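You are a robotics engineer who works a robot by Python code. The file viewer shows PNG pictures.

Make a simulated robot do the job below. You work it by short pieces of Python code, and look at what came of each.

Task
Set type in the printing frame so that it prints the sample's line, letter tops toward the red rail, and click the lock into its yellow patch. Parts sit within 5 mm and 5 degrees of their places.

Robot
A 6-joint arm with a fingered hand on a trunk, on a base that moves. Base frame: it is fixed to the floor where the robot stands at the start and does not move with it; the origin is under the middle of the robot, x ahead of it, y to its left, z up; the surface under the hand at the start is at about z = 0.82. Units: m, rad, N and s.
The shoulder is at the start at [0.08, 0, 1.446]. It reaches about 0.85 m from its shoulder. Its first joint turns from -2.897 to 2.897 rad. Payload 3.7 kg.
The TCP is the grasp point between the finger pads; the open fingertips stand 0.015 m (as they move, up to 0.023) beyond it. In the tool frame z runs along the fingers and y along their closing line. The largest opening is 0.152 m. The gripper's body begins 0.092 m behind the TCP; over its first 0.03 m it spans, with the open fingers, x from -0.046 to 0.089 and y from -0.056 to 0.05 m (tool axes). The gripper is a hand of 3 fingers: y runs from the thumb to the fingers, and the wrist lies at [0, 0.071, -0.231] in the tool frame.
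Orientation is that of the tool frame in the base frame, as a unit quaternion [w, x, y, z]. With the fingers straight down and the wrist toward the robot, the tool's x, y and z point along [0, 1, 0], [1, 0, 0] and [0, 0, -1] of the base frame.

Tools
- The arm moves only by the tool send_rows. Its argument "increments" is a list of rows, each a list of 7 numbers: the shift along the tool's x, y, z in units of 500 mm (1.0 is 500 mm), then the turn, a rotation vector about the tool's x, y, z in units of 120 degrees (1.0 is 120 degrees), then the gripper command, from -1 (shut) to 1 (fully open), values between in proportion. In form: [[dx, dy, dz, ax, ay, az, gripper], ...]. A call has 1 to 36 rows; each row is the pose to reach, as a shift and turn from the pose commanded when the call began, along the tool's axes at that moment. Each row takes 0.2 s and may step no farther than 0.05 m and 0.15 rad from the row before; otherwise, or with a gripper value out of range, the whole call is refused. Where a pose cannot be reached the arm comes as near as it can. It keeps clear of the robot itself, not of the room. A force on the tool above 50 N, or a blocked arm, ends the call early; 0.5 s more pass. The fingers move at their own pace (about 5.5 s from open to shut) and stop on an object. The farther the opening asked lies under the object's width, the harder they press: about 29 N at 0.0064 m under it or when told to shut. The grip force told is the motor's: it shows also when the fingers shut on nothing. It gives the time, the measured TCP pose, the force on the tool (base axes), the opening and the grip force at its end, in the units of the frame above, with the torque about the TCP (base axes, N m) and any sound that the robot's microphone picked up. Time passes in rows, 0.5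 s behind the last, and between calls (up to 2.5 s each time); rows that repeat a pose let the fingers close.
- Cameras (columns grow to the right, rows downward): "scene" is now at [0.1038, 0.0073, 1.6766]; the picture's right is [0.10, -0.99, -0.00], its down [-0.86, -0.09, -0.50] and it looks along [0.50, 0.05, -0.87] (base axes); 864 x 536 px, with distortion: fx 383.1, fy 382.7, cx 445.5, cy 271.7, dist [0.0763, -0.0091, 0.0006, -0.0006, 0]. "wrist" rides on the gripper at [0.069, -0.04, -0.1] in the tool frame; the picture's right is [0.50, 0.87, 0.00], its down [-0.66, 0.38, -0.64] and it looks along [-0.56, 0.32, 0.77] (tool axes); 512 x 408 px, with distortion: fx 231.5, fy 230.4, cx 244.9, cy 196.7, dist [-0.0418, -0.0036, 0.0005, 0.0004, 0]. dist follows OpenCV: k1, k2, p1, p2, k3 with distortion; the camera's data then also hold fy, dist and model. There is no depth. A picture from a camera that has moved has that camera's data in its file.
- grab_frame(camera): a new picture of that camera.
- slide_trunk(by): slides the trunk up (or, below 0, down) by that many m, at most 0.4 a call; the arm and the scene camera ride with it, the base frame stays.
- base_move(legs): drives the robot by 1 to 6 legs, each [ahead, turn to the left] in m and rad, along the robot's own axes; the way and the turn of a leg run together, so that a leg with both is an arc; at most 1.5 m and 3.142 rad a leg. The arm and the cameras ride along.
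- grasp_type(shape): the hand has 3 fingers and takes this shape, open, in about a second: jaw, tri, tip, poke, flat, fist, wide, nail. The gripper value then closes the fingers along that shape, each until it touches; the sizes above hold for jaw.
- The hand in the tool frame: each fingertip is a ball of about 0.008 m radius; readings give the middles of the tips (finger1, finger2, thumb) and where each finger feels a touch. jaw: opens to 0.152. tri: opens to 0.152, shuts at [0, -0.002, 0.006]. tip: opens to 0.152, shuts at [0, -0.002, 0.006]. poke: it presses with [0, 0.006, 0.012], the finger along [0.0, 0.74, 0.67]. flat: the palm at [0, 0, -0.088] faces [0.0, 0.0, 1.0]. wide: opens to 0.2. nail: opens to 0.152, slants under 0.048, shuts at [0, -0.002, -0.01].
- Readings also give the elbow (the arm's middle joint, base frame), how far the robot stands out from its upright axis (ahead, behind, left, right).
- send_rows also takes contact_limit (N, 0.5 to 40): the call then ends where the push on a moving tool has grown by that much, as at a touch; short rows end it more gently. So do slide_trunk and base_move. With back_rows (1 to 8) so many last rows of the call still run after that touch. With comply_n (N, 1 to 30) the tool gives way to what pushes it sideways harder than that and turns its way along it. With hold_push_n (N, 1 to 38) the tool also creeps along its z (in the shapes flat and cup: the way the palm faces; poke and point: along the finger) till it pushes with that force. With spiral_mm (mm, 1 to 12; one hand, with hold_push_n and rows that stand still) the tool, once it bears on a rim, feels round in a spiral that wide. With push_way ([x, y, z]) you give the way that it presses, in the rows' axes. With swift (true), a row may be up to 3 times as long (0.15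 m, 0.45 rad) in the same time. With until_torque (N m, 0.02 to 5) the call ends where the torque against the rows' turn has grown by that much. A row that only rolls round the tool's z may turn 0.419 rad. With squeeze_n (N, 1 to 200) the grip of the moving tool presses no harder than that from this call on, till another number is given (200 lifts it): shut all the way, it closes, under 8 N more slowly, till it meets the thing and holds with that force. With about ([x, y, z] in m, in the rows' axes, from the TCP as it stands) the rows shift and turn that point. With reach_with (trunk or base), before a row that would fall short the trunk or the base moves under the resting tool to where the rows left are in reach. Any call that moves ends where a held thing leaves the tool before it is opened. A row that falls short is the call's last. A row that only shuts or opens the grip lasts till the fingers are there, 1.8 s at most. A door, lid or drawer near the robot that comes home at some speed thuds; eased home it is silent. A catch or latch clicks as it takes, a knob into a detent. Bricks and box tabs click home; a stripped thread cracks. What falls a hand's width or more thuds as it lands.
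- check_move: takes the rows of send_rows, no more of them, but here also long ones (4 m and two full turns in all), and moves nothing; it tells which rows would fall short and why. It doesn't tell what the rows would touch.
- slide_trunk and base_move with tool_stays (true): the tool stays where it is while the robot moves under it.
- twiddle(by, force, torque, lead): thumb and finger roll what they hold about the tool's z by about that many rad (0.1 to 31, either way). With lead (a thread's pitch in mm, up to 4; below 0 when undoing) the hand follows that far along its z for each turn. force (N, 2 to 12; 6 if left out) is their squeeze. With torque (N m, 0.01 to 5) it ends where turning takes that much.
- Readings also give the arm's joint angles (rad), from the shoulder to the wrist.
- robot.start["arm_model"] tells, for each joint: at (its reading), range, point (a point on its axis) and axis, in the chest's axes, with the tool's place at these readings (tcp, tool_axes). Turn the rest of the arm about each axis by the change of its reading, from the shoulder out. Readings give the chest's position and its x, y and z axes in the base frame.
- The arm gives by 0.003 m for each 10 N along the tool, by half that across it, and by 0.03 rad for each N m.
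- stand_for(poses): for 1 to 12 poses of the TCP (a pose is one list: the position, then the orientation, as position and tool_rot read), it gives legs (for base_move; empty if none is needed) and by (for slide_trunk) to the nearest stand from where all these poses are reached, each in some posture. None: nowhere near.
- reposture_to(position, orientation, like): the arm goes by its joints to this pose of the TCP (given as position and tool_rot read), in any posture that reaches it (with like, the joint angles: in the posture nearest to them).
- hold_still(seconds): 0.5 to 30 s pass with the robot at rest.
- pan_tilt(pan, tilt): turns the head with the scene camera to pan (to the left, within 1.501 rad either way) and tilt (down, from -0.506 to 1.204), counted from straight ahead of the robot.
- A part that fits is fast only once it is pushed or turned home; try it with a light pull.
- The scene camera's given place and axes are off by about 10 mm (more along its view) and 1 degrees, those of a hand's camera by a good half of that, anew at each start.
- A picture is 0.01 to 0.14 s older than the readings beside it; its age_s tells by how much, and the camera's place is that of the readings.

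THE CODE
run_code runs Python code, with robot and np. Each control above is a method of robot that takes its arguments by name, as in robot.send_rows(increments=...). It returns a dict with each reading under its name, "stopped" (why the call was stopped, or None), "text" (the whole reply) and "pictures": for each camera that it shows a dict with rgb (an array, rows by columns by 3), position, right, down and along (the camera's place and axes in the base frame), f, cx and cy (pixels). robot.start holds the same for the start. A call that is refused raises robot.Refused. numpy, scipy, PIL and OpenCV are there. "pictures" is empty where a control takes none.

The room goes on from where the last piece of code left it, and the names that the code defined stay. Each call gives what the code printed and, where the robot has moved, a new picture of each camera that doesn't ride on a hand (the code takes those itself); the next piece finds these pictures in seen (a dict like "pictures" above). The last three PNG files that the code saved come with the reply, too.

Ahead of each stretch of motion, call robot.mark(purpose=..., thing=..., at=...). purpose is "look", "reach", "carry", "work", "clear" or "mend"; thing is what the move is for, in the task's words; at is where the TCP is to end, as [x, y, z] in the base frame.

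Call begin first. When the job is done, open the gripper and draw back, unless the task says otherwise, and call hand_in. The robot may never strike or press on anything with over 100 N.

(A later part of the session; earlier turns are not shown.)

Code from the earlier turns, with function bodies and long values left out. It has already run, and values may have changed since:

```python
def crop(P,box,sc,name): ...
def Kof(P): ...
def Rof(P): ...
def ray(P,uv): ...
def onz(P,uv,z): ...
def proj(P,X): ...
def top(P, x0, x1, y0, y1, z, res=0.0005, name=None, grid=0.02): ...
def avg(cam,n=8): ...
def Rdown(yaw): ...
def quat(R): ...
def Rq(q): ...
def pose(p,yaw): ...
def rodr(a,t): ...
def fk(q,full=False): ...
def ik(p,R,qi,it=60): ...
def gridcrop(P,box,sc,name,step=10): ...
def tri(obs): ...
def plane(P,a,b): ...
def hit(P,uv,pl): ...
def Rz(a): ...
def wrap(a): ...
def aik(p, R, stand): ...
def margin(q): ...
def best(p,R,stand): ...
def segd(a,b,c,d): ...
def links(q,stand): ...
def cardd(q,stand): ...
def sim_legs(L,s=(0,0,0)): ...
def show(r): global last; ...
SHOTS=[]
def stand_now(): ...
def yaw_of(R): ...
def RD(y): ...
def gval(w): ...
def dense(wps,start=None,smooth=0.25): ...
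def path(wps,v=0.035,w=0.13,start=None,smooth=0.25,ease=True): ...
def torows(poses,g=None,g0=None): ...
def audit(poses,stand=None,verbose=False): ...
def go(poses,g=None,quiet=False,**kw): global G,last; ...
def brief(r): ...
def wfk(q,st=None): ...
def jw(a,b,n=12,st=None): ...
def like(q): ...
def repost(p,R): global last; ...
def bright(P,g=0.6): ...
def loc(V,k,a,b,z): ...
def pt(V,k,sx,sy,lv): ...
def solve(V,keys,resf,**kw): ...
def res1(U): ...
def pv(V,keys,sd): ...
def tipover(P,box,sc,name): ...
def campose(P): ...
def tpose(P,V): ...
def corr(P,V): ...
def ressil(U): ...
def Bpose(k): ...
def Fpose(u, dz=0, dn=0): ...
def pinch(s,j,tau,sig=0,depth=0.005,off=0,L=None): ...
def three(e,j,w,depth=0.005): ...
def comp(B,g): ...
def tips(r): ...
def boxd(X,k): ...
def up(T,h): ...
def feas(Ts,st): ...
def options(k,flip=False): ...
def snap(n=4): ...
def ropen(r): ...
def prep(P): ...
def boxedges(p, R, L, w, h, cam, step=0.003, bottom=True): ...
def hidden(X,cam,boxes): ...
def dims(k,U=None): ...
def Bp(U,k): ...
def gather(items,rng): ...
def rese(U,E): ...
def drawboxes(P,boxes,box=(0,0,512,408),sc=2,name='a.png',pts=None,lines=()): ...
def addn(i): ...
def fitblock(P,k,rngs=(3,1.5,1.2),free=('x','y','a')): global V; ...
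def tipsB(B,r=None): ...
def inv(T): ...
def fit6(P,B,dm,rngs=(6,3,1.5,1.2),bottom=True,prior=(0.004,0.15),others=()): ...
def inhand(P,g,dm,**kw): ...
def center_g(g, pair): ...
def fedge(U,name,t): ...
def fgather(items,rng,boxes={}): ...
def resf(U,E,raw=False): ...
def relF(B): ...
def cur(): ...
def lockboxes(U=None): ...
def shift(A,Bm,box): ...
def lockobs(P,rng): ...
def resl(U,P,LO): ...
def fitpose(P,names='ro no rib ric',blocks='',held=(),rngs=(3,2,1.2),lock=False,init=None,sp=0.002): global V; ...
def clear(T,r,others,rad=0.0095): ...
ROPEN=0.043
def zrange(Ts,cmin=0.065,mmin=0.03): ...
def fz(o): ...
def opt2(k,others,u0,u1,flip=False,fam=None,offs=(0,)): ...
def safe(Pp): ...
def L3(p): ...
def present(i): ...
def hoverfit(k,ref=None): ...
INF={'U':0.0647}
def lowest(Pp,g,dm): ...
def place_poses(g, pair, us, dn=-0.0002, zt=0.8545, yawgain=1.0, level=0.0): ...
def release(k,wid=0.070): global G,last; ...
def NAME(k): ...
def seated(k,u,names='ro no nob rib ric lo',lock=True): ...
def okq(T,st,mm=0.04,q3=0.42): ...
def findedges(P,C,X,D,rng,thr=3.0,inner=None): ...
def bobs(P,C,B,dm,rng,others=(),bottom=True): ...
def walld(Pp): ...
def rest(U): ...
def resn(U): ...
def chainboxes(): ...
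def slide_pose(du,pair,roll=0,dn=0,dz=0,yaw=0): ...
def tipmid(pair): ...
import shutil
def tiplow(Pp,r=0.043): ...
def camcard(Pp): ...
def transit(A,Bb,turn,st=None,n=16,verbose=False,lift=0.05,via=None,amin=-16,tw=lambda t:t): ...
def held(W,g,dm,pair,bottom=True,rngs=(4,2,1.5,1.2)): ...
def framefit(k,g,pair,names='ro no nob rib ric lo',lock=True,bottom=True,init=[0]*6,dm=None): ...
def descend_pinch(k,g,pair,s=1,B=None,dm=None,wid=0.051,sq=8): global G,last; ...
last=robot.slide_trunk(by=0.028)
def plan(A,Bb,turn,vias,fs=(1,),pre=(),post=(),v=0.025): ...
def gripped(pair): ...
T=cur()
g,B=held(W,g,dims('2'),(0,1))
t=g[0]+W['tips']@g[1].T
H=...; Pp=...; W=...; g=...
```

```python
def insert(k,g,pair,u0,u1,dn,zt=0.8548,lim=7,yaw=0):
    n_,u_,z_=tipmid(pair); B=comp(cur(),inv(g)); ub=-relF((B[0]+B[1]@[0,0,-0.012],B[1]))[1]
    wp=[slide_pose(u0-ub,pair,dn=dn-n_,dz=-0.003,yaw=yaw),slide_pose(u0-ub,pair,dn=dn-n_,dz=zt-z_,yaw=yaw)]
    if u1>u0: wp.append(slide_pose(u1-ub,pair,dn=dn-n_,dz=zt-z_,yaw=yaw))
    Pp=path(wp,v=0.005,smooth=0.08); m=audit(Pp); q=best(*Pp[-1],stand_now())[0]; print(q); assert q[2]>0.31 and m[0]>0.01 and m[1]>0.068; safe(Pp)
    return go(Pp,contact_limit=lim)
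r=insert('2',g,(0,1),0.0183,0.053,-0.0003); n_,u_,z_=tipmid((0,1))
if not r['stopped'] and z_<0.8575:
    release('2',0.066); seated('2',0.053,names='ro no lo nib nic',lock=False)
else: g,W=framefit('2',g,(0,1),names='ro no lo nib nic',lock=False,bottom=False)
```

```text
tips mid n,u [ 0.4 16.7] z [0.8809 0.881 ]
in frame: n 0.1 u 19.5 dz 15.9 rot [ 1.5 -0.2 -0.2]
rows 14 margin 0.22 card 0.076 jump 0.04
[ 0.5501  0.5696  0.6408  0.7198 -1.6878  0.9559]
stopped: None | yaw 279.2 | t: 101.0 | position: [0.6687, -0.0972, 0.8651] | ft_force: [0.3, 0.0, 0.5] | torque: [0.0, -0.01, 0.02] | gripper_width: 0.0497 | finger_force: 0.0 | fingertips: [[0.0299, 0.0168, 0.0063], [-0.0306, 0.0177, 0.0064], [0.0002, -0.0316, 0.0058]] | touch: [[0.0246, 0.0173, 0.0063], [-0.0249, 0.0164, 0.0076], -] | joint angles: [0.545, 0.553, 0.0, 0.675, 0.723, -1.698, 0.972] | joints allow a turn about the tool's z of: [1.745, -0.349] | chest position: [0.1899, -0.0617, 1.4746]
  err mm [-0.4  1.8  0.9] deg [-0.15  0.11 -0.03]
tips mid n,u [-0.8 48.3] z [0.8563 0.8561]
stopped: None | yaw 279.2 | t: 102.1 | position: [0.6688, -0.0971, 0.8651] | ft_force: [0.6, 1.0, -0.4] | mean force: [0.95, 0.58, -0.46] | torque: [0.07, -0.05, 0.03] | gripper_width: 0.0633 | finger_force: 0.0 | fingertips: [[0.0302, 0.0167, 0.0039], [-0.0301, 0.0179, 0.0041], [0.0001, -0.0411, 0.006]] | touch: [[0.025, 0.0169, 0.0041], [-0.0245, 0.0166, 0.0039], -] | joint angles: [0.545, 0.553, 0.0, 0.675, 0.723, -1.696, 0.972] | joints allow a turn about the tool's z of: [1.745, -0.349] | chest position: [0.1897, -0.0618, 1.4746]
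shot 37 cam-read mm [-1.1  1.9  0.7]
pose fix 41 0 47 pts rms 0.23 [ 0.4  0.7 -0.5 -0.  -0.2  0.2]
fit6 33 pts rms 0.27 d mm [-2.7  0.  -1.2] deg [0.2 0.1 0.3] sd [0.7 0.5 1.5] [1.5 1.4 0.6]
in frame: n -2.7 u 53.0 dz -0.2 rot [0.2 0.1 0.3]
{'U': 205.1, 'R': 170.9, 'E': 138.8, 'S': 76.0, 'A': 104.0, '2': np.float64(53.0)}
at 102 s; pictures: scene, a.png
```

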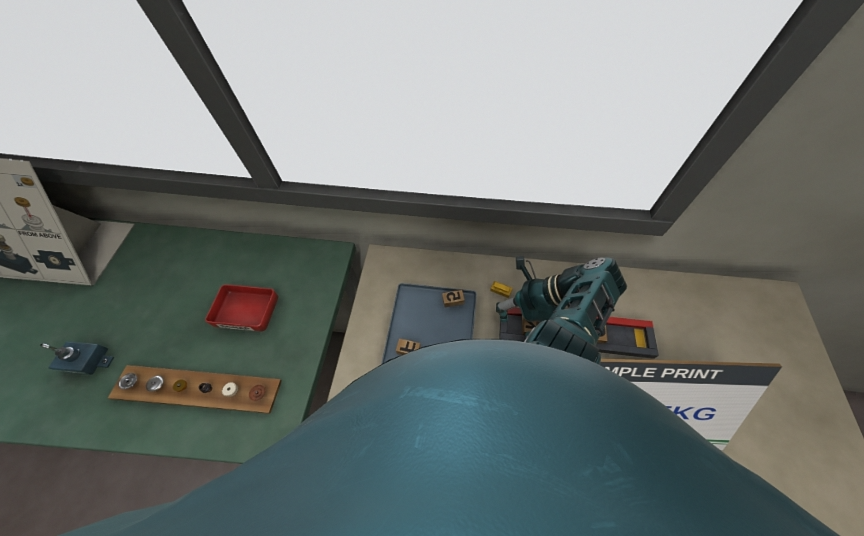

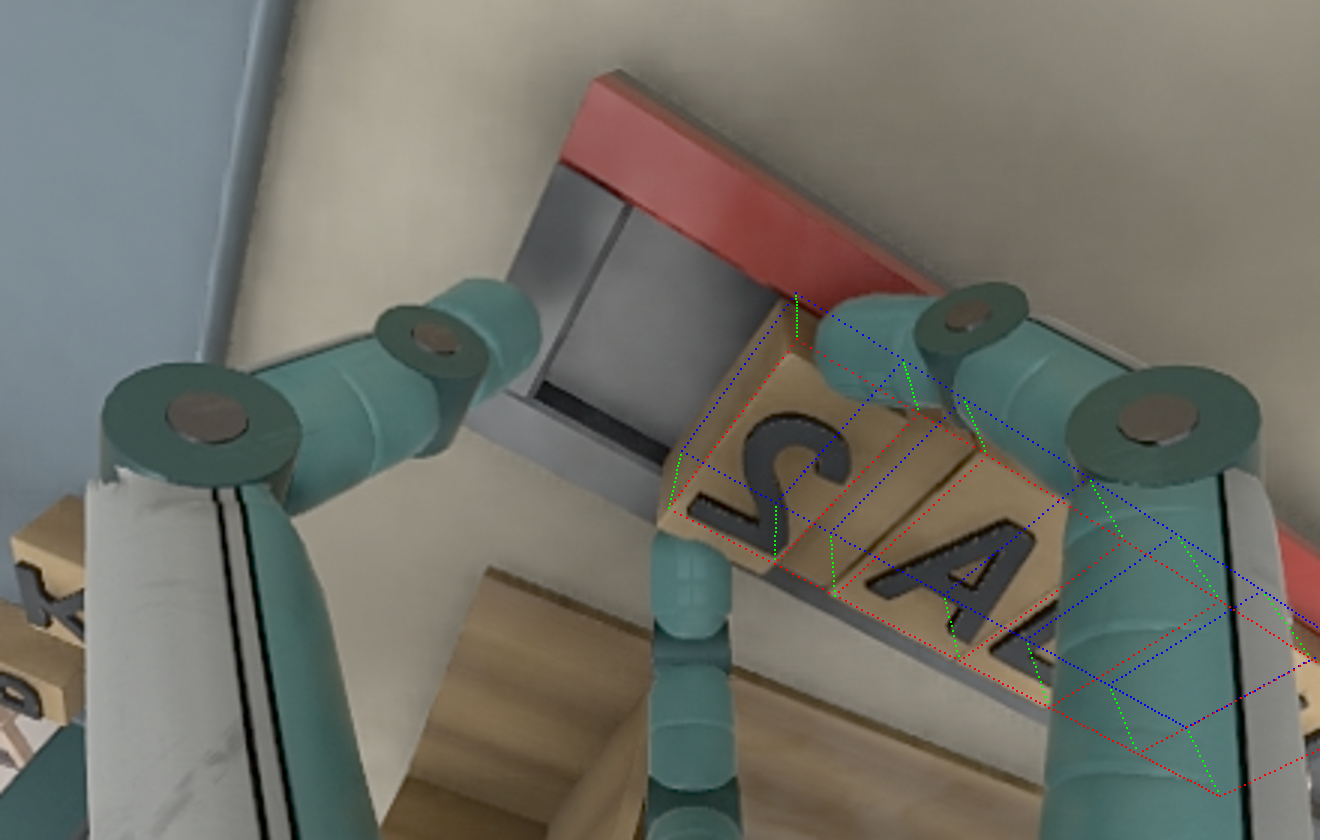

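```python
last=robot.send_rows(increments=[[0,0,0,0,0,0,gval(0.070)]]*2); G=gval(0.070); brief(last)
seated('2',0.053,names='ro no lo nib nic',lock=False)
```

```text
stopped: None | yaw 279.1 | t: 104.2 | position: [0.6684, -0.0974, 0.8654] | ft_force: [0.3, 0.0, -1.0] | mean force: [0.52, 0.45, -0.09] | torque: [0.03, -0.01, -0.02] | gripper_width: 0.07 | finger_force: 0.1 | fingertips: [[0.037, 0.021, 0.0058], [-0.0363, 0.0214, 0.0063], [-0.0007, -0.0428, 0.0061]] | joint angles: [0.545, 0.553, 0.0, 0.677, 0.723, -1.698, 0.974] | joints allow a turn about the tool's z of: [1.745, -0.349] | chest position: [0.1893, -0.0619, 1.4746]
shot 38 cam-read mm [-1.2  1.8  0.7]
pose fix 41 0 47 pts rms 0.18 [ 0.3  0.6 -0.6  0.1 -0.2  0.7]
fit6 47 pts rms 0.34 d mm [-0.6  1.7 -1.2] deg [ 0.9  1.3 -0.3] sd [0.5 0.4 1. ] [1.1 0.9 0.5]
in frame: n -0.6 u 51.3 dz -0.2 rot [ 0.9  1.3 -0.3]
{'U': 205.1, 'R': 170.9, 'E': 138.8, 'S': 76.0, 'A': 104.0, '2': np.float64(51.3)}
at 104 s; pictures: scene, a.png
```

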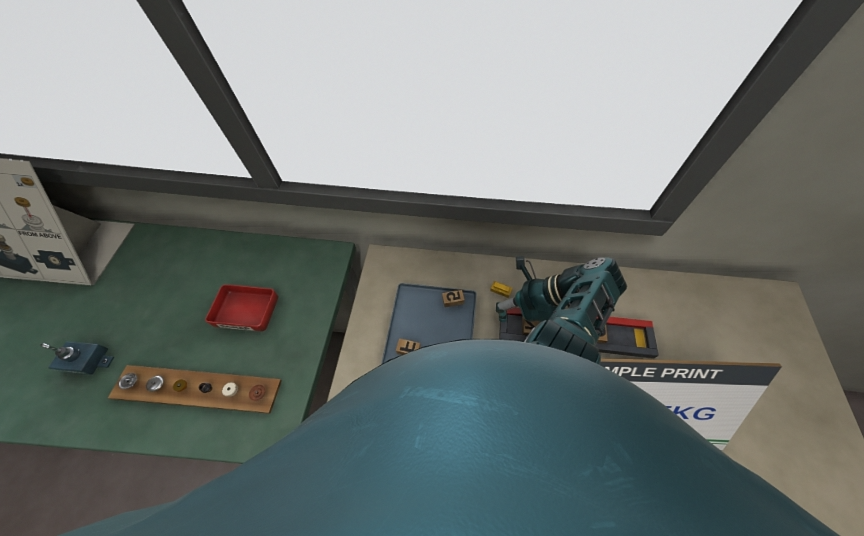

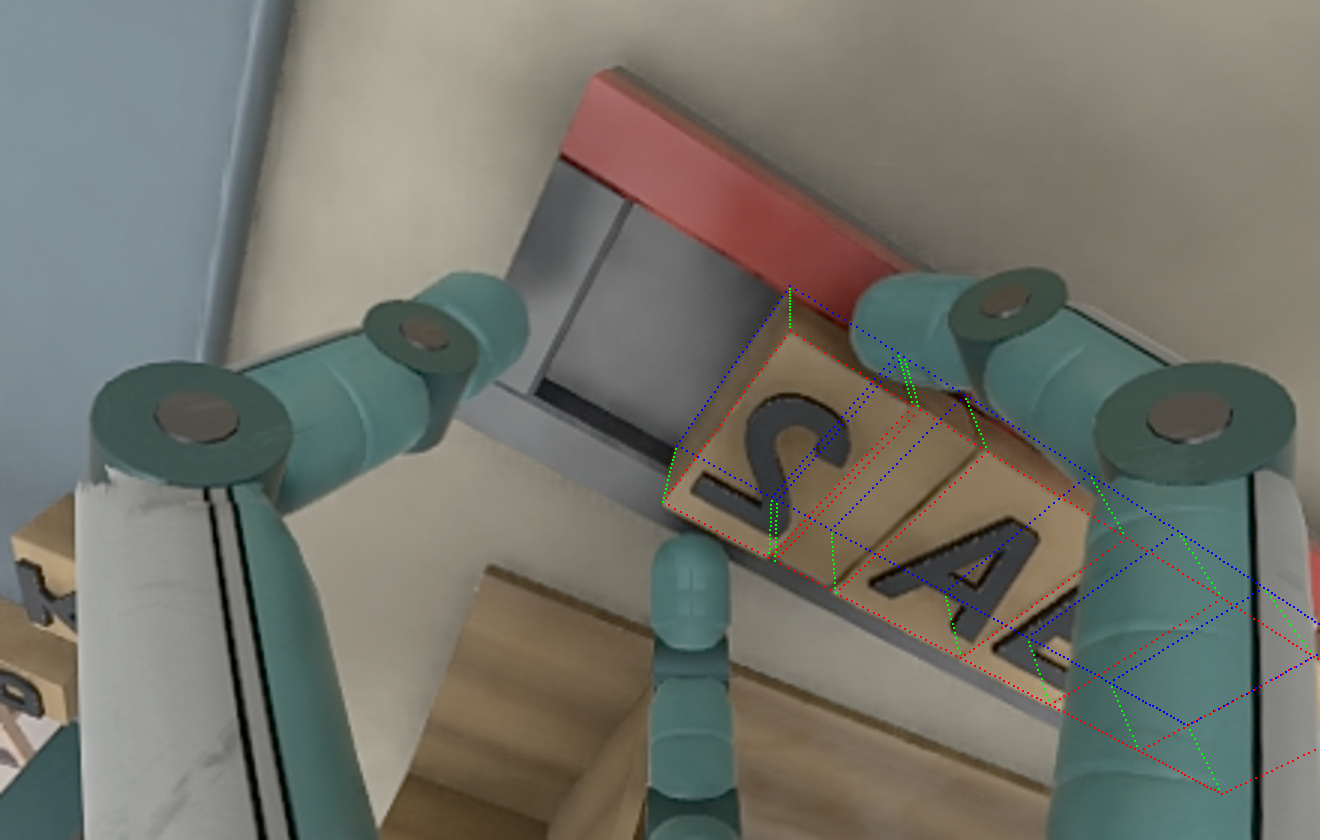

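```python
for k in 'SAERU': INF[k]-=0.0015
g=pinch(1,0,13.5,depth=0.003,off=0.002); T=comp(Bpose('5'),g); print(best(*T,stand_now()),best(*comp(Fpose(0.06,0.004),g),stand_now()))
Pp=plan(up(cur(),0.02),up(T,0.022),46,[(0.69,0.0,0.888)],pre=[up(cur(),0.018)]); print(tiplow(Pp)); safe(Pp)
robot.mark(purpose='reach',thing='type 5',at=L3(T[0])); go(Pp); W=hoverfit('5','FKG')
```

```text
(array([ 0.0458,  0.6113,  0.5892,  0.5102, -1.5529,  0.5582]), np.float64(0.4541822886007578)) (array([ 0.3375,  0.6944,  0.4676, -0.3071, -1.6928, -0.8667]), np.float64(0.3143602460082442))
(0.69, 0.0, 0.888) 1 turn 46 lean [0, 0, 0, 0, 0, 0, 0, 0, 0, 0, 0, 0, 0, 0, 0, 0] OK rows 10 margin 0.21 card 0.087 jump 0.09  hand 0.092 True
[0.8574 0.8654 0.8654 0.8651 0.8643 0.8632 0.8617 0.8598 0.8574 0.8561]
stopped: None | yaw 325.5 | t: 106.6 | position: [0.7075, 0.082, 0.8789] | ft_force: [-0.7, -0.7, -0.1] | torque: [0.02, -0.01, -0.03] | gripper_width: 0.0705 | finger_force: 0.3 | fingertips: [[0.037, 0.021, 0.0058], [-0.0363, 0.0214, 0.0063], [-0.0007, -0.0428, 0.0061]] | joint angles: [0.04, 0.545, 0.0, 0.808, 0.511, -1.681, 0.641] | joints allow a turn about the tool's z of: [2.094, -3.84] | chest position: [0.1894, -0.0617, 1.4746]
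  err mm [-1.6 -1.1  1.4] deg [-0.34 -0.12 -0.13]
shot 39 cam-read mm [ 0.   1.1 -1.4]
pose fix 0 4 10 pts rms 0.20 [ 0.3  0.4 -0.7  0.3 -0.7 -0.3]
69 pts rms 0.37 5x 692.2±0.1; 5y 74.0±0.2; 5a -63.2±0.4
moved mm [-0.5 -1. ]
at 107 s; pictures: scene, a.png
```

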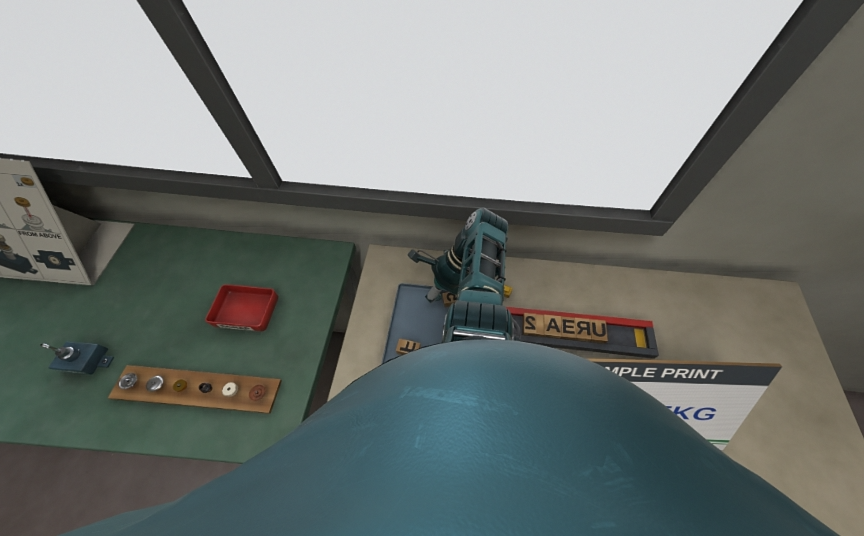

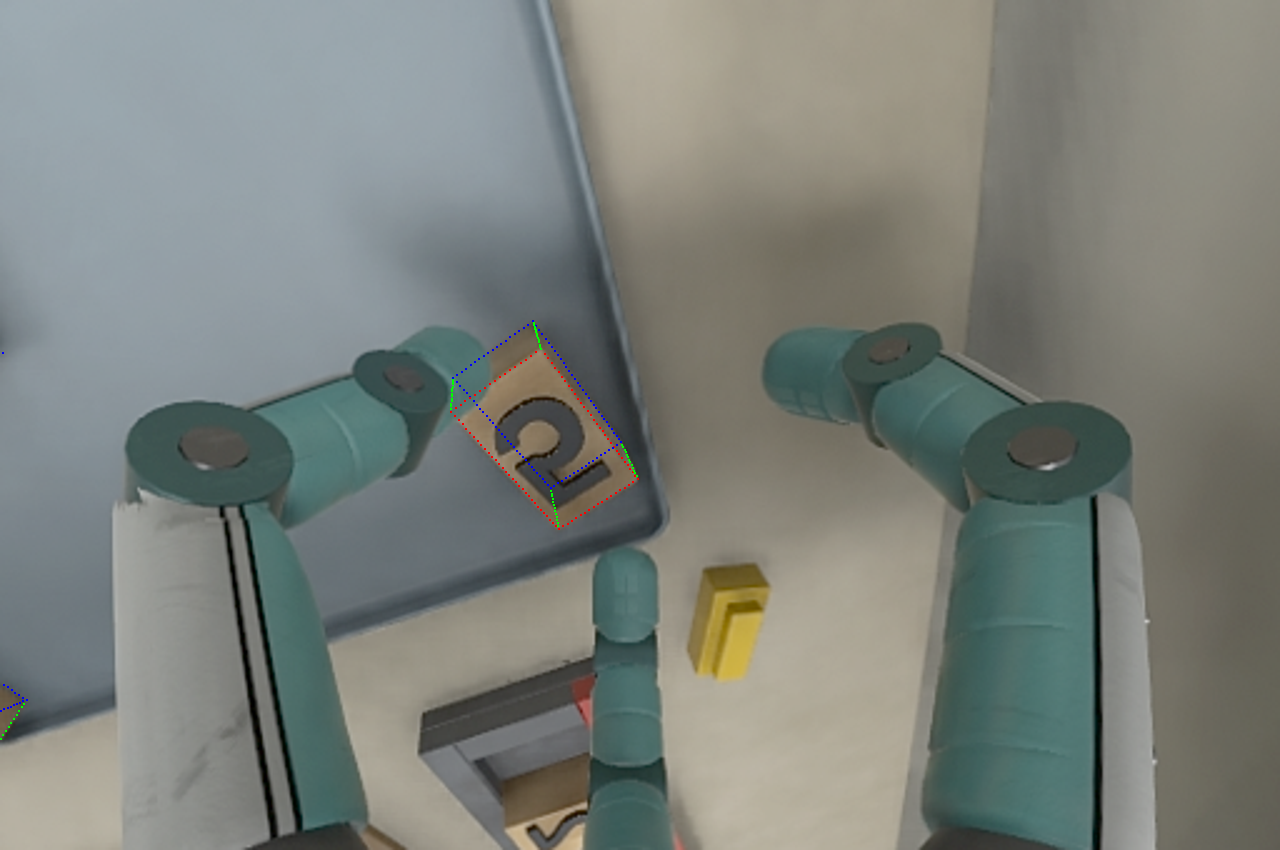

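```python
g=descend_pinch('5',pinch(1,0,13.5,depth=0.0035,off=0.002),(1,2)); shutil.copy('a.png','b.png')
t=g[0]+SHOTS[-1]['tips']@g[1].T
H=comp(Fpose(0.0185,0.026,-0.0011),g)
Pp=plan(up(cur(),0.028),H,73,[(0.70,0.0,0.886),(0.72,0.0,0.886)],pre=[up(cur(),0.025)],v=0.022); print(lowest(Pp,g,dims('5'))); safe(Pp)
if gripped((1,2)) and t[1:,2].max()<-0.0015:
    robot.mark(purpose='carry',thing='type 5',at=L3(comp(Fpose(0.06,0.004),g)[0])); go(Pp); g,W=framefit('5',g,(1,2))
```

```text
stopped: None | yaw 326.5 | t: 108.1 | position: [0.7094, 0.0833, 0.8552] | ft_force: [0.4, -0.1, -0.4] | torque: [0.01, 0.03, 0.03] | gripper_width: 0.0705 | finger_force: 0.1 | fingertips: [[0.037, 0.021, 0.0058], [-0.0363, 0.0214, 0.0063], [-0.0007, -0.0428, 0.0061]] | joint angles: [0.047, 0.63, 0.0, 0.546, 0.508, -1.541, 0.532] | joints allow a turn about the tool's z of: [2.094, -0.349] | chest position: [0.1894, -0.0618, 1.4746]
  err mm [0.8 1.  0.2] deg [0.22 0.05 0.35]
[[-1.1, 62.3, 11.1], [36.2, 1.1, -4.3], [-37.2, -0.6, -4.1]]
stopped: None | yaw 326.5 | t: 109.8 | position: [0.7091, 0.0834, 0.855] | ft_force: [-0.2, -0.3, 0.1] | mean force: [0.13, -0.41, -0.12] | torque: [0.0, -0.01, 0.01] | gripper_width: 0.0523 | finger_force: 7.2 | fingertips: [[0.0187, 0.0105, 0.002], [-0.0311, 0.0176, 0.006], [0.0, -0.0351, 0.0062]] | touch: [-, [-0.0284, 0.013, 0.0064], [-0.0026, -0.03, 0.0059]] | joint angles: [0.047, 0.63, 0.0, 0.546, 0.508, -1.541, 0.532] | joints allow a turn about the tool's z of: [2.094, -0.349] | chest position: [0.1894, -0.0618, 1.4746]
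shot 40 cam-read mm [ 0.5 -0.3 -0.5]
pose fix 0 0 6 pts rms 0.00 [0. 0. 0. 0. 0. 0.]
fit6 53 pts rms 0.28 d mm [-0.   0.5  1.6] deg [ 0.9  0.  -1. ] sd [0.3 0.2 0.6] [0.5 0.2 0.4]
[[-1.3, 38.2, 7.6], [30.6, 1.3, -5.2], [-30.6, 0.4, -5.0]]
(0.7, 0.0, 0.886) 1 turn 74 lean [0, 0, 0, 0, 0, 0, 0, 0, 0, 0, 0, 0, 0, 0, 0, 0] OK rows 12 margin 0.07 card 0.118 jump 0.15  hand 0.072 True
(0.72, 0.0, 0.886) 1 turn 74 lean [0, 0, 0, 0, 0, 0, 0, 0, 0, 0, 0, 0, 0, 0, 0, 0] OK rows 12 margin 0.09 card 0.118 jump 0.16  hand 0.072 True
[0.8386 0.8542 0.8554 0.856  0.8564 0.8568 0.8572 0.8574 0.8577 0.8578 0.8579 0.8579]
[None, [-0.0284, 0.013, 0.0064], [-0.0026, -0.03, 0.0059]]
stopped: None | yaw 40.5 | t: 112.7 | position: [0.6604, -0.0675, 0.8851] | ft_force: [-0.3, 0.6, 0.2] | torque: [-0.02, 0.01, 0.02] | gripper_width: 0.0526 | finger_force: 7.3 | fingertips: [[0.0232, 0.014, 0.0046], [-0.0311, 0.0176, 0.006], [0.0, -0.0351, 0.0062]] | touch: [-, [-0.0273, 0.0133, 0.0059], [-0.0033, -0.0296, 0.0062]] | joint angles: [0.243, 0.55, 0.0, 0.827, -0.3, -1.918, -0.86] | joints allow a turn about the tool's z of: [0.873, -2.094] | chest position: [0.1895, -0.0621, 1.4746]
  err mm [-1.8 -0.3 -0.8] deg [-0.12 -0.05 -0.05]
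shot 41 cam-read mm [ 2.3  0.4 -1.1]
pose fix 46 0 142 pts rms 0.32 [ 0.4 -0.4 -0.2  3.7  0.  -2.6]
fit6 57 pts rms 0.29 d mm [ 0.1 -0.3 -0.8] deg [ 0.5  0.  -0.1] sd [0.3 0.2 0.5] [0.5 0.2 0.4]
[[-0.8, 44.7, 6.7], [30.5, 1.6, -4.3], [-30.7, 0.6, -4.2]]
in frame: n -2.6 u 19.3 dz 24.2 rot [ 0.6 -0.  -0.3]
tips mid n,u [-2.7 18.1] z [0.875  0.8751]
at 113 s; pictures: scene, b.png, a.png
```

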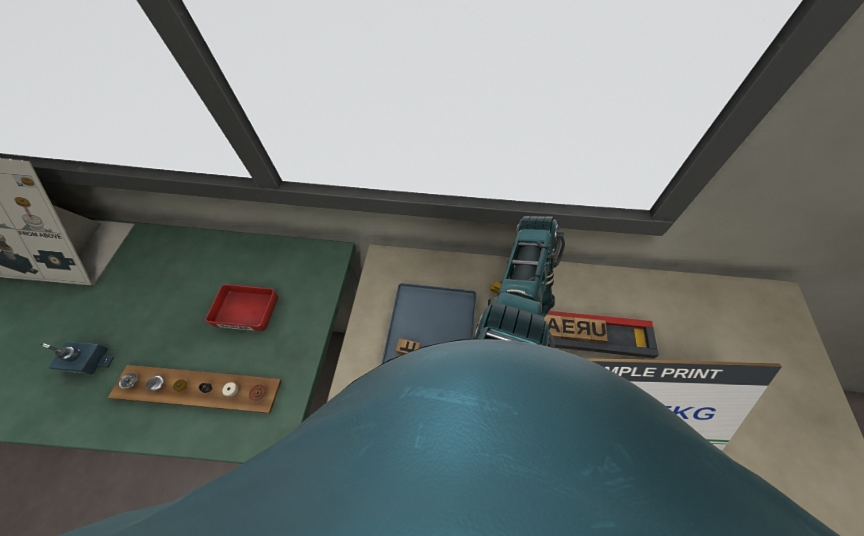

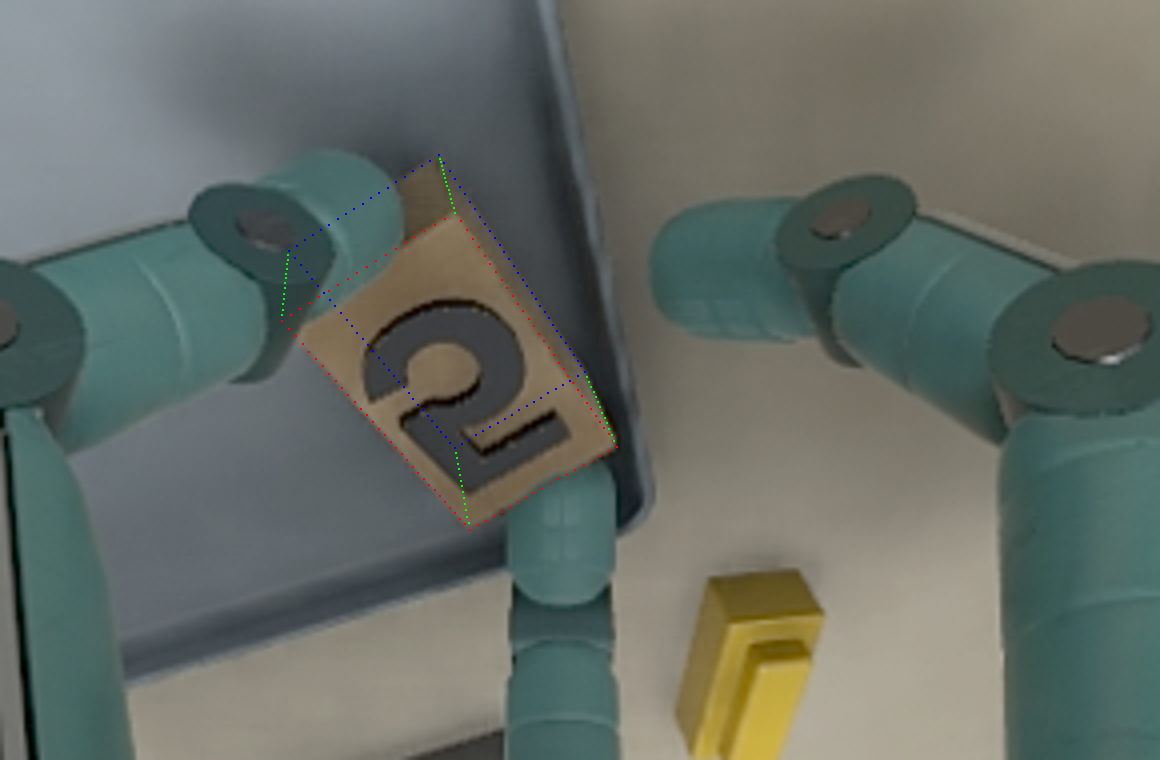

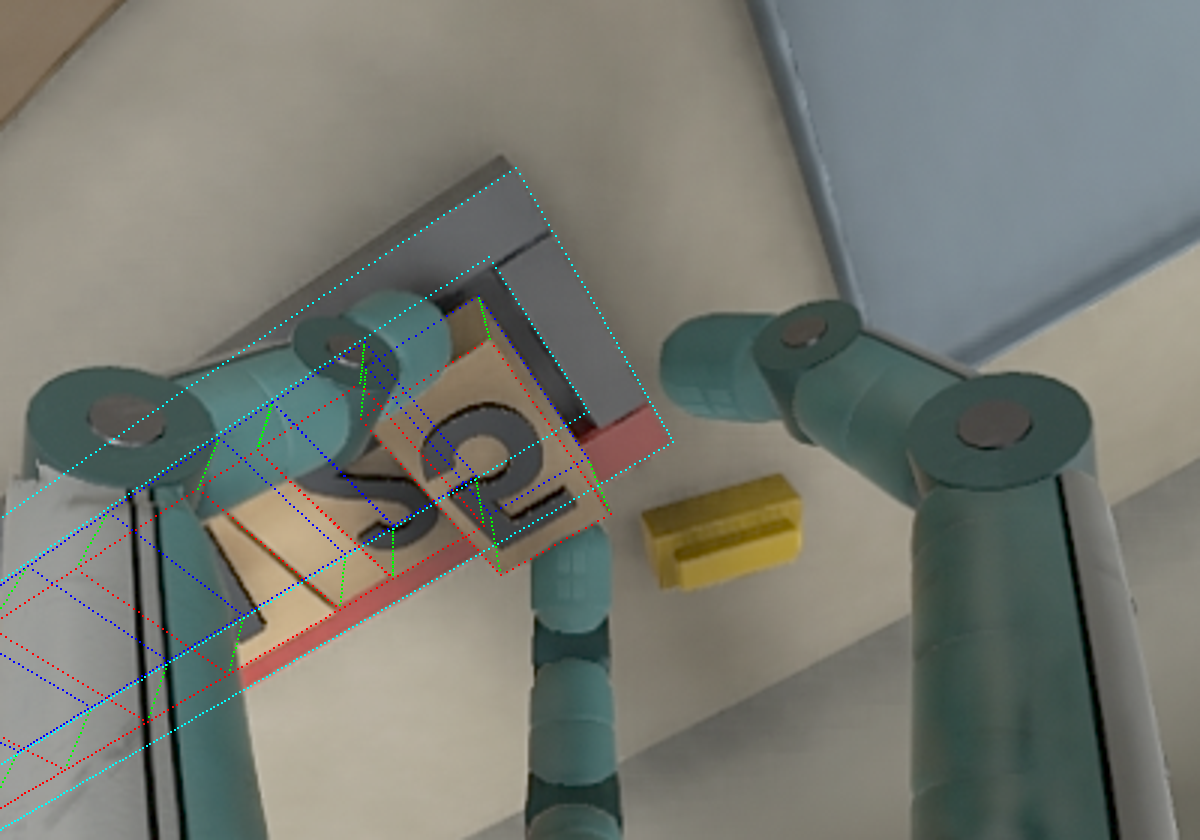

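```python
def release(k,wid=0.069):
    global last,G
    robot.mark(purpose='clear',thing=NAME(k),at=L3(cur()[0]+[0,0,0.02]))
    last=robot.send_rows(increments=[[0,0,0,0,0,0,gval(wid)]]*2); G=gval(wid); brief(last)
r=insert('5',g,(1,2),0.0185,0.059,-0.0012,zt=0.855); n_,u_,z_=tipmid((1,2))
if not r['stopped'] and z_<0.8575:
    release('5',0.067); seated('5',0.059)
else: g,W=framefit('5',g,(1,2),bottom=False)
```

```text
tips mid n,u [-2.7 18.1] z [0.875  0.8751]
in frame: n -2.6 u 19.1 dz 12.2 rot [ 0.6 -0.  -0.3]
rows 13 margin 0.10 card 0.117 jump 0.05
[ 0.3296  0.6802  0.4917 -0.3254 -1.6987 -0.8758]
stopped: None | yaw 40.3 | t: 115.8 | position: [0.6697, -0.1073, 0.8653] | ft_force: [-0.2, 0.0, 0.7] | torque: [0.03, 0.03, 0.01] | gripper_width: 0.053 | finger_force: 7.1 | fingertips: [[0.0234, 0.0134, 0.0037], [-0.0311, 0.0176, 0.006], [0.0, -0.0351, 0.0062]] | touch: [-, [-0.0278, 0.0135, 0.0058], [-0.003, -0.0296, 0.0055]] | joint angles: [0.325, 0.688, 0.0, 0.475, -0.326, -1.689, -0.866] | joints allow a turn about the tool's z of: [0.0, -1.92] | chest position: [0.1894, -0.0617, 1.4746]
  err mm [ 0.7 -0.3  0.4] deg [-0.26 -0.09 -0.01]
tips mid n,u [-0.5 58.5] z [0.8555 0.8555]
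stopped: None | yaw 40.3 | t: 117.1 | position: [0.6695, -0.1073, 0.8652] | ft_force: [0.1, 0.0, -0.3] | mean force: [-0.13, 0.22, -0.05] | torque: [0.0, 0.01, 0.01] | gripper_width: 0.0661 | finger_force: 0.0 | fingertips: [[0.0341, 0.0203, 0.0061], [-0.0355, 0.0211, 0.0064], [-0.0001, -0.0411, 0.0063]] | joint angles: [0.325, 0.688, 0.0, 0.476, -0.326, -1.691, -0.866] | joints allow a turn about the tool's z of: [0.0, -1.92] | chest position: [0.1894, -0.0618, 1.4746]
shot 42 cam-read mm [1.4 2.6 0.5]
pose fix 53 0 143 pts rms 0.23 [-0.2  0.5 -0.2  2.5 -1.5  0.5]
fit6 50 pts rms 0.28 d mm [ 0.4 -0.2 -1.1] deg [ 0.5 -1.2  0.3] sd [0.5 0.2 0.8] [1.1 0.8 0.4]
in frame: n 0.4 u 59.2 dz -0.1 rot [ 0.5 -1.2  0.3]
{'U': 239.7, 'R': 205.5, 'E': 173.4, 'S': 110.6, 'A': 138.7, '2': 87.6, '5': np.float64(59.2)}
at 117 s; pictures: scene, a.png
```

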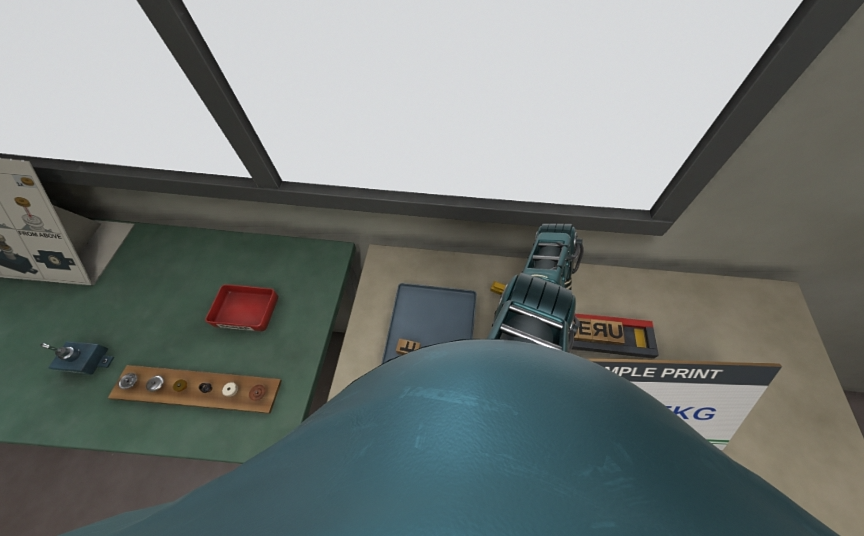

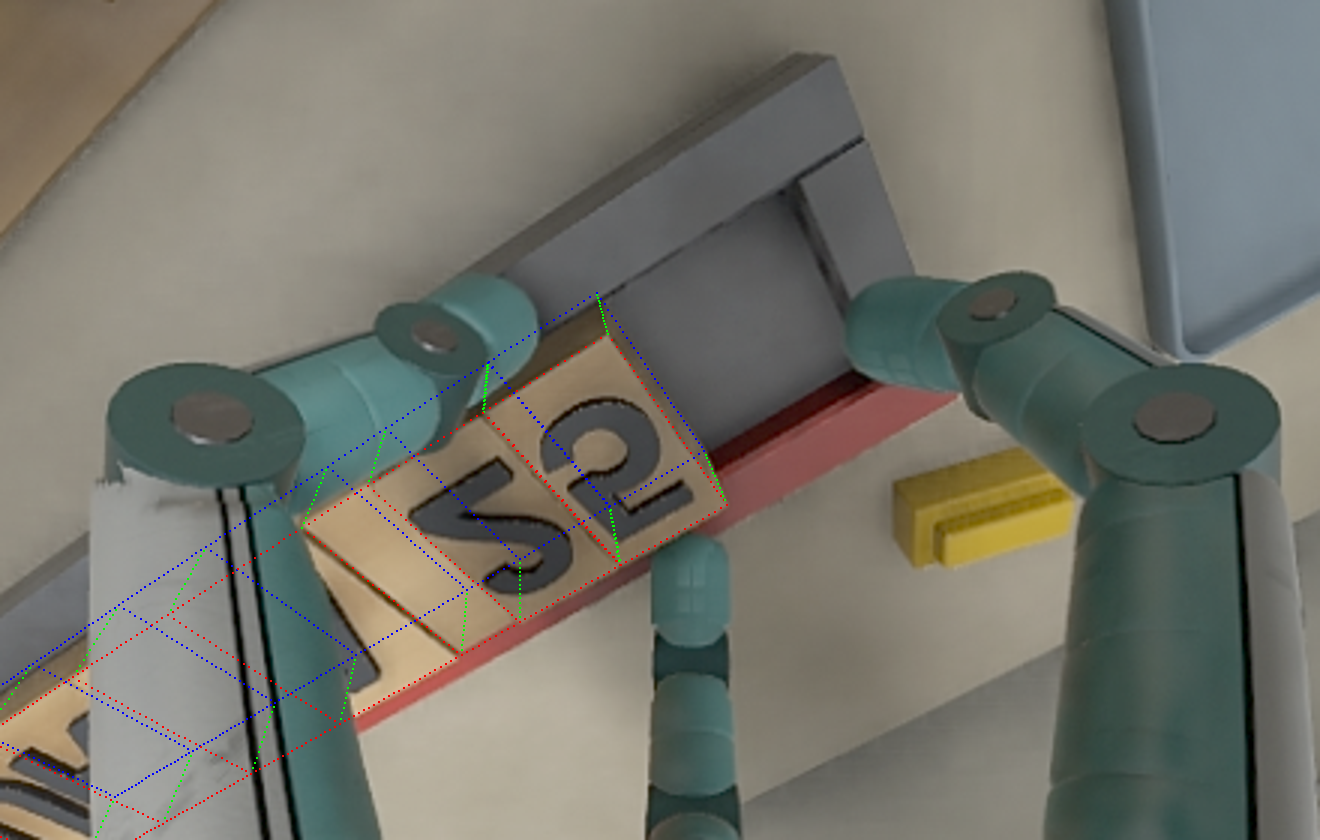

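```python
g=pinch(1,0,9,depth=0.0035,off=0.002); T=comp(Bpose('K'),g); print(clear(T,ROPEN,'GPX'),camcard([T]),best(*T,stand_now()),best(*comp(Fpose(0.063,0.004),g),stand_now()))
Pp=plan(up(cur(),0.02),up(T,0.022),-176,[(0.70,0.06,0.888),(0.73,0.06,0.888)],(1,-1.4,-1.8),pre=[up(cur(),0.018)],v=0.03); print(tiplow(Pp)); safe(Pp)
robot.mark(purpose='reach',thing='type K',at=L3(T[0])); go(Pp,gval(0.070)); W=hoverfit('K','FG')
```

```text
(np.float64(24.4), 'P') 0.054476935612253904 (array([ 0.0426, -0.4535,  1.9061,  0.3301, -0.8952,  2.334 ]), np.float64(0.6595204814163713)) (array([ 0.3051,  0.6544,  0.5453, -0.3572, -1.7255, -0.8157]), np.float64(0.2816239130006488))
(0.7, 0.06, 0.888) 1 turn -176 lean [7, 15, 17, 17, 14, 12, 10, 8, 7, 6, 5, 4, 3, 2, 1, 0] OK rows 27 margin 0.04 card 0.083 jump 0.22  hand 0.051 True
(0.7, 0.06, 0.888) -1.4 turn -176 lean [8, 16, 16, 13, 11, 9, 7, 6, 5, 4, 3, 2, 1, 0, 0, 0] OK rows 27 margin 0.03 card 0.080 jump 0.20  hand 0.051 True
(0.7, 0.06, 0.888) -1.8 turn -176 lean [12, 17, 14, 12, 10, 8, 7, 6, 5, 4, 3, 2, 1, 0, 0, 0] OK rows 28 margin 0.03 card 0.077 jump 0.22  hand 0.051 True
(0.73, 0.06, 0.888) 1 turn -176 lean [6, 12, 15, 15, 12, 10, 8, 7, 6, 5, 4, 3, 2, 1, 0, 0] OK rows 26 margin 0.04 card 0.084 jump 0.19  hand 0.051 True
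(0.73, 0.06, 0.888) -1.4 turn -176 lean [-2, -4, -6, -9, -12, -10, -8, -7, -6, -5, -4, -3, -2, -1, 0, 0] OK rows 27 margin 0.03 card 0.093 jump 0.17  hand 0.051 True
(0.73, 0.06, 0.888) -1.8 turn -176 lean [-2, -4, -7, -2, -1, 0, 0, 0, 0, 0, 0, 0, 0, 0, 0, 0] OK rows 28 margin 0.02 card 0.083 jump 0.17  hand 0.051 False
[0.8598 0.8632 0.8646 0.8652 0.8659 0.8667 0.8677 0.8692 0.871  0.8731 0.8755 0.8757 0.8755 0.8749 0.8735 0.8718 0.8701 0.8685 0.867  0.8654 0.864  0.8625 0.861  0.8595
 0.8578 0.8565 0.8559]
would fall short: row 26, 27 (row 26: the arm would meet the robot's body; short by 0.011 m and 0.035 rad; no clear posture reaches the last pose from here; it does with the base -0.1 m ahead and 0.0 to the left; it does with the tool turned by [-0.175, 0.192, -0.035] rad about the base axes; with reach_with the robot looks for a place from which the rows are in reach)
fingertips at the last pose, as now bent (base frame): [[0.475, -0.052, 0.877], [0.424, -0.003, 0.868], [0.495, 0.016, 0.867]]
Traceback (most recent call last):
  File "code73", line 3, in <module>
    Pp=plan(up(cur(),0.02),up(T,0.022),-176,[(0.70,0.06,0.888),(0.73,0.06,0.888)],(1,-1.4,-1.8),pre=[up(cur(),0.018)],v=0.03); print(tiplow(Pp)); safe(Pp)
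                                                                                                                                                  ~~~~^^^^
  File "code38", line 5, in safe
    if 'would fall short' in c['text']: print(c['text']); raise RuntimeError('falls short')
                                                          ^^^^^^^^^^^^^^^^^^^^^^^^^^^^^^^^^
RuntimeError: falls short
at 117 s; pictures: scene
```

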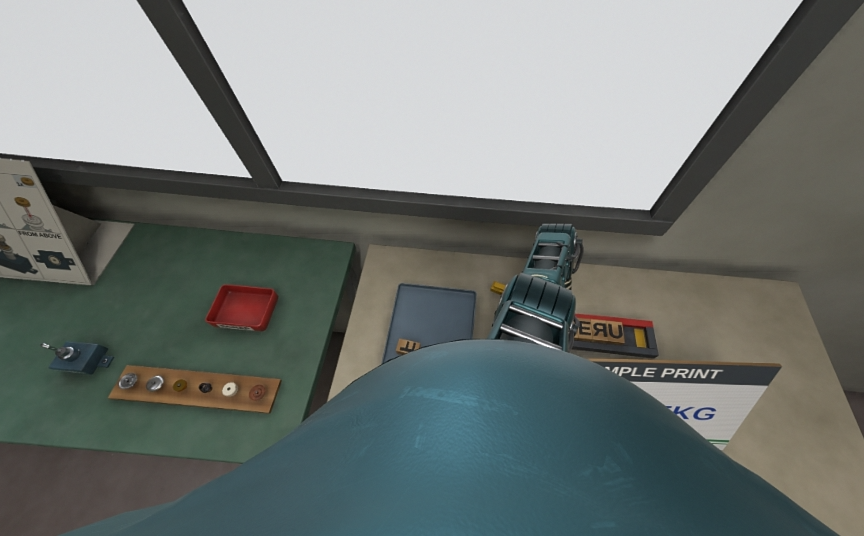

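```python
g=pinch(1,2,6,depth=0.004,off=0.002); T=comp(Bpose('K'),g); st=stand_now(); print(clear(T,ROPEN,'GPX'),camcard([T]),best(*up(T,0.035),st))
for u,dz in ((0.0225,0.028),(0.0225,0.004),(0.063,0.004)):
    q,m=best(*comp(Fpose(u,dz),g),st); print(q,m,cardd(q,st))
Pp=plan(up(cur(),0.02),up(T,0.022),64,[(0.64,0.03,0.888)],(1,-1.4),pre=[up(cur(),0.018)],v=0.03); print(tiplow(Pp)); safe(Pp+[T])
robot.mark(purpose='reach',thing='type K',at=L3(T[0])); go(Pp,gval(0.070)); W=hoverfit('K','FG')
```

```text
(np.float64(24.5), 'P') 0.051708946615407106 (array([-0.4372, -0.2465,  1.8516, -0.7732, -1.8646, -1.3262]), np.float64(0.1425558185081508))
[ 0.4633  0.4267  1.0105  0.7283 -1.7846  1.1602] 0.22248631555938236 0.08118004783528085
[ 0.4633  0.4617  0.8546  0.7147 -1.6938  1.0791] 0.31335335721858226 0.0755374826700739
[ 0.5453  0.5605  0.6746  0.6776 -1.6819  0.9661] 0.3252792879427713 0.0873958502737954
(0.64, 0.03, 0.888) 1 turn 64 lean [0, 0, 0, 0, 0, 0, 0, 0, 0, 0, 0, 0, 0, 0, 0, 0] OK rows 11 margin 0.06 card 0.118 jump 0.15  hand 0.048 True
(0.64, 0.03, 0.888) -1.4 turn 64 lean [0, 0, 0, 0, 0, 0, 0, 0, 0, 0, 0, 0, 0, 0, 0, 0] OK rows 12 margin 0.10 card 0.118 jump 0.13  hand 0.048 True
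[0.86   0.8645 0.8648 0.8647 0.8642 0.8633 0.8619 0.8602 0.8584 0.8564 0.8555]
stopped: None | yaw 104.4 | t: 119.7 | position: [0.4638, -0.0143, 0.8747] | ft_force: [1.5, -0.2, -0.4] | torque: [0.0, 0.0, -0.01] | gripper_width: 0.0689 | finger_force: 0.0 | fingertips: [[0.0365, 0.0215, 0.0059], [-0.0372, 0.0215, 0.0065], [-0.0002, -0.0427, 0.0055]] | joint angles: [-0.438, -0.241, 0.0, 1.803, -0.764, -1.831, -1.293] | joints allow a turn about the tool's z of: [0.349, -0.698] | chest position: [0.1897, -0.0649, 1.4749]
  err mm [-0.  -1.9  0.4] deg [ 0.11 -0.04  0.06]
shot 43 cam-read mm [2.3 2.7 1.7]
pose fix 0 149 155 pts rms 0.30 [-0.3  0.7  1.8 -0.8 -2.2  0.5]
63 pts rms 0.36 Kx 459.0±0.1; Ky 6.0±0.1; Ka -165.3±0.5
moved mm [-0.  -0.5]
at 120 s; pictures: scene, a.png
```

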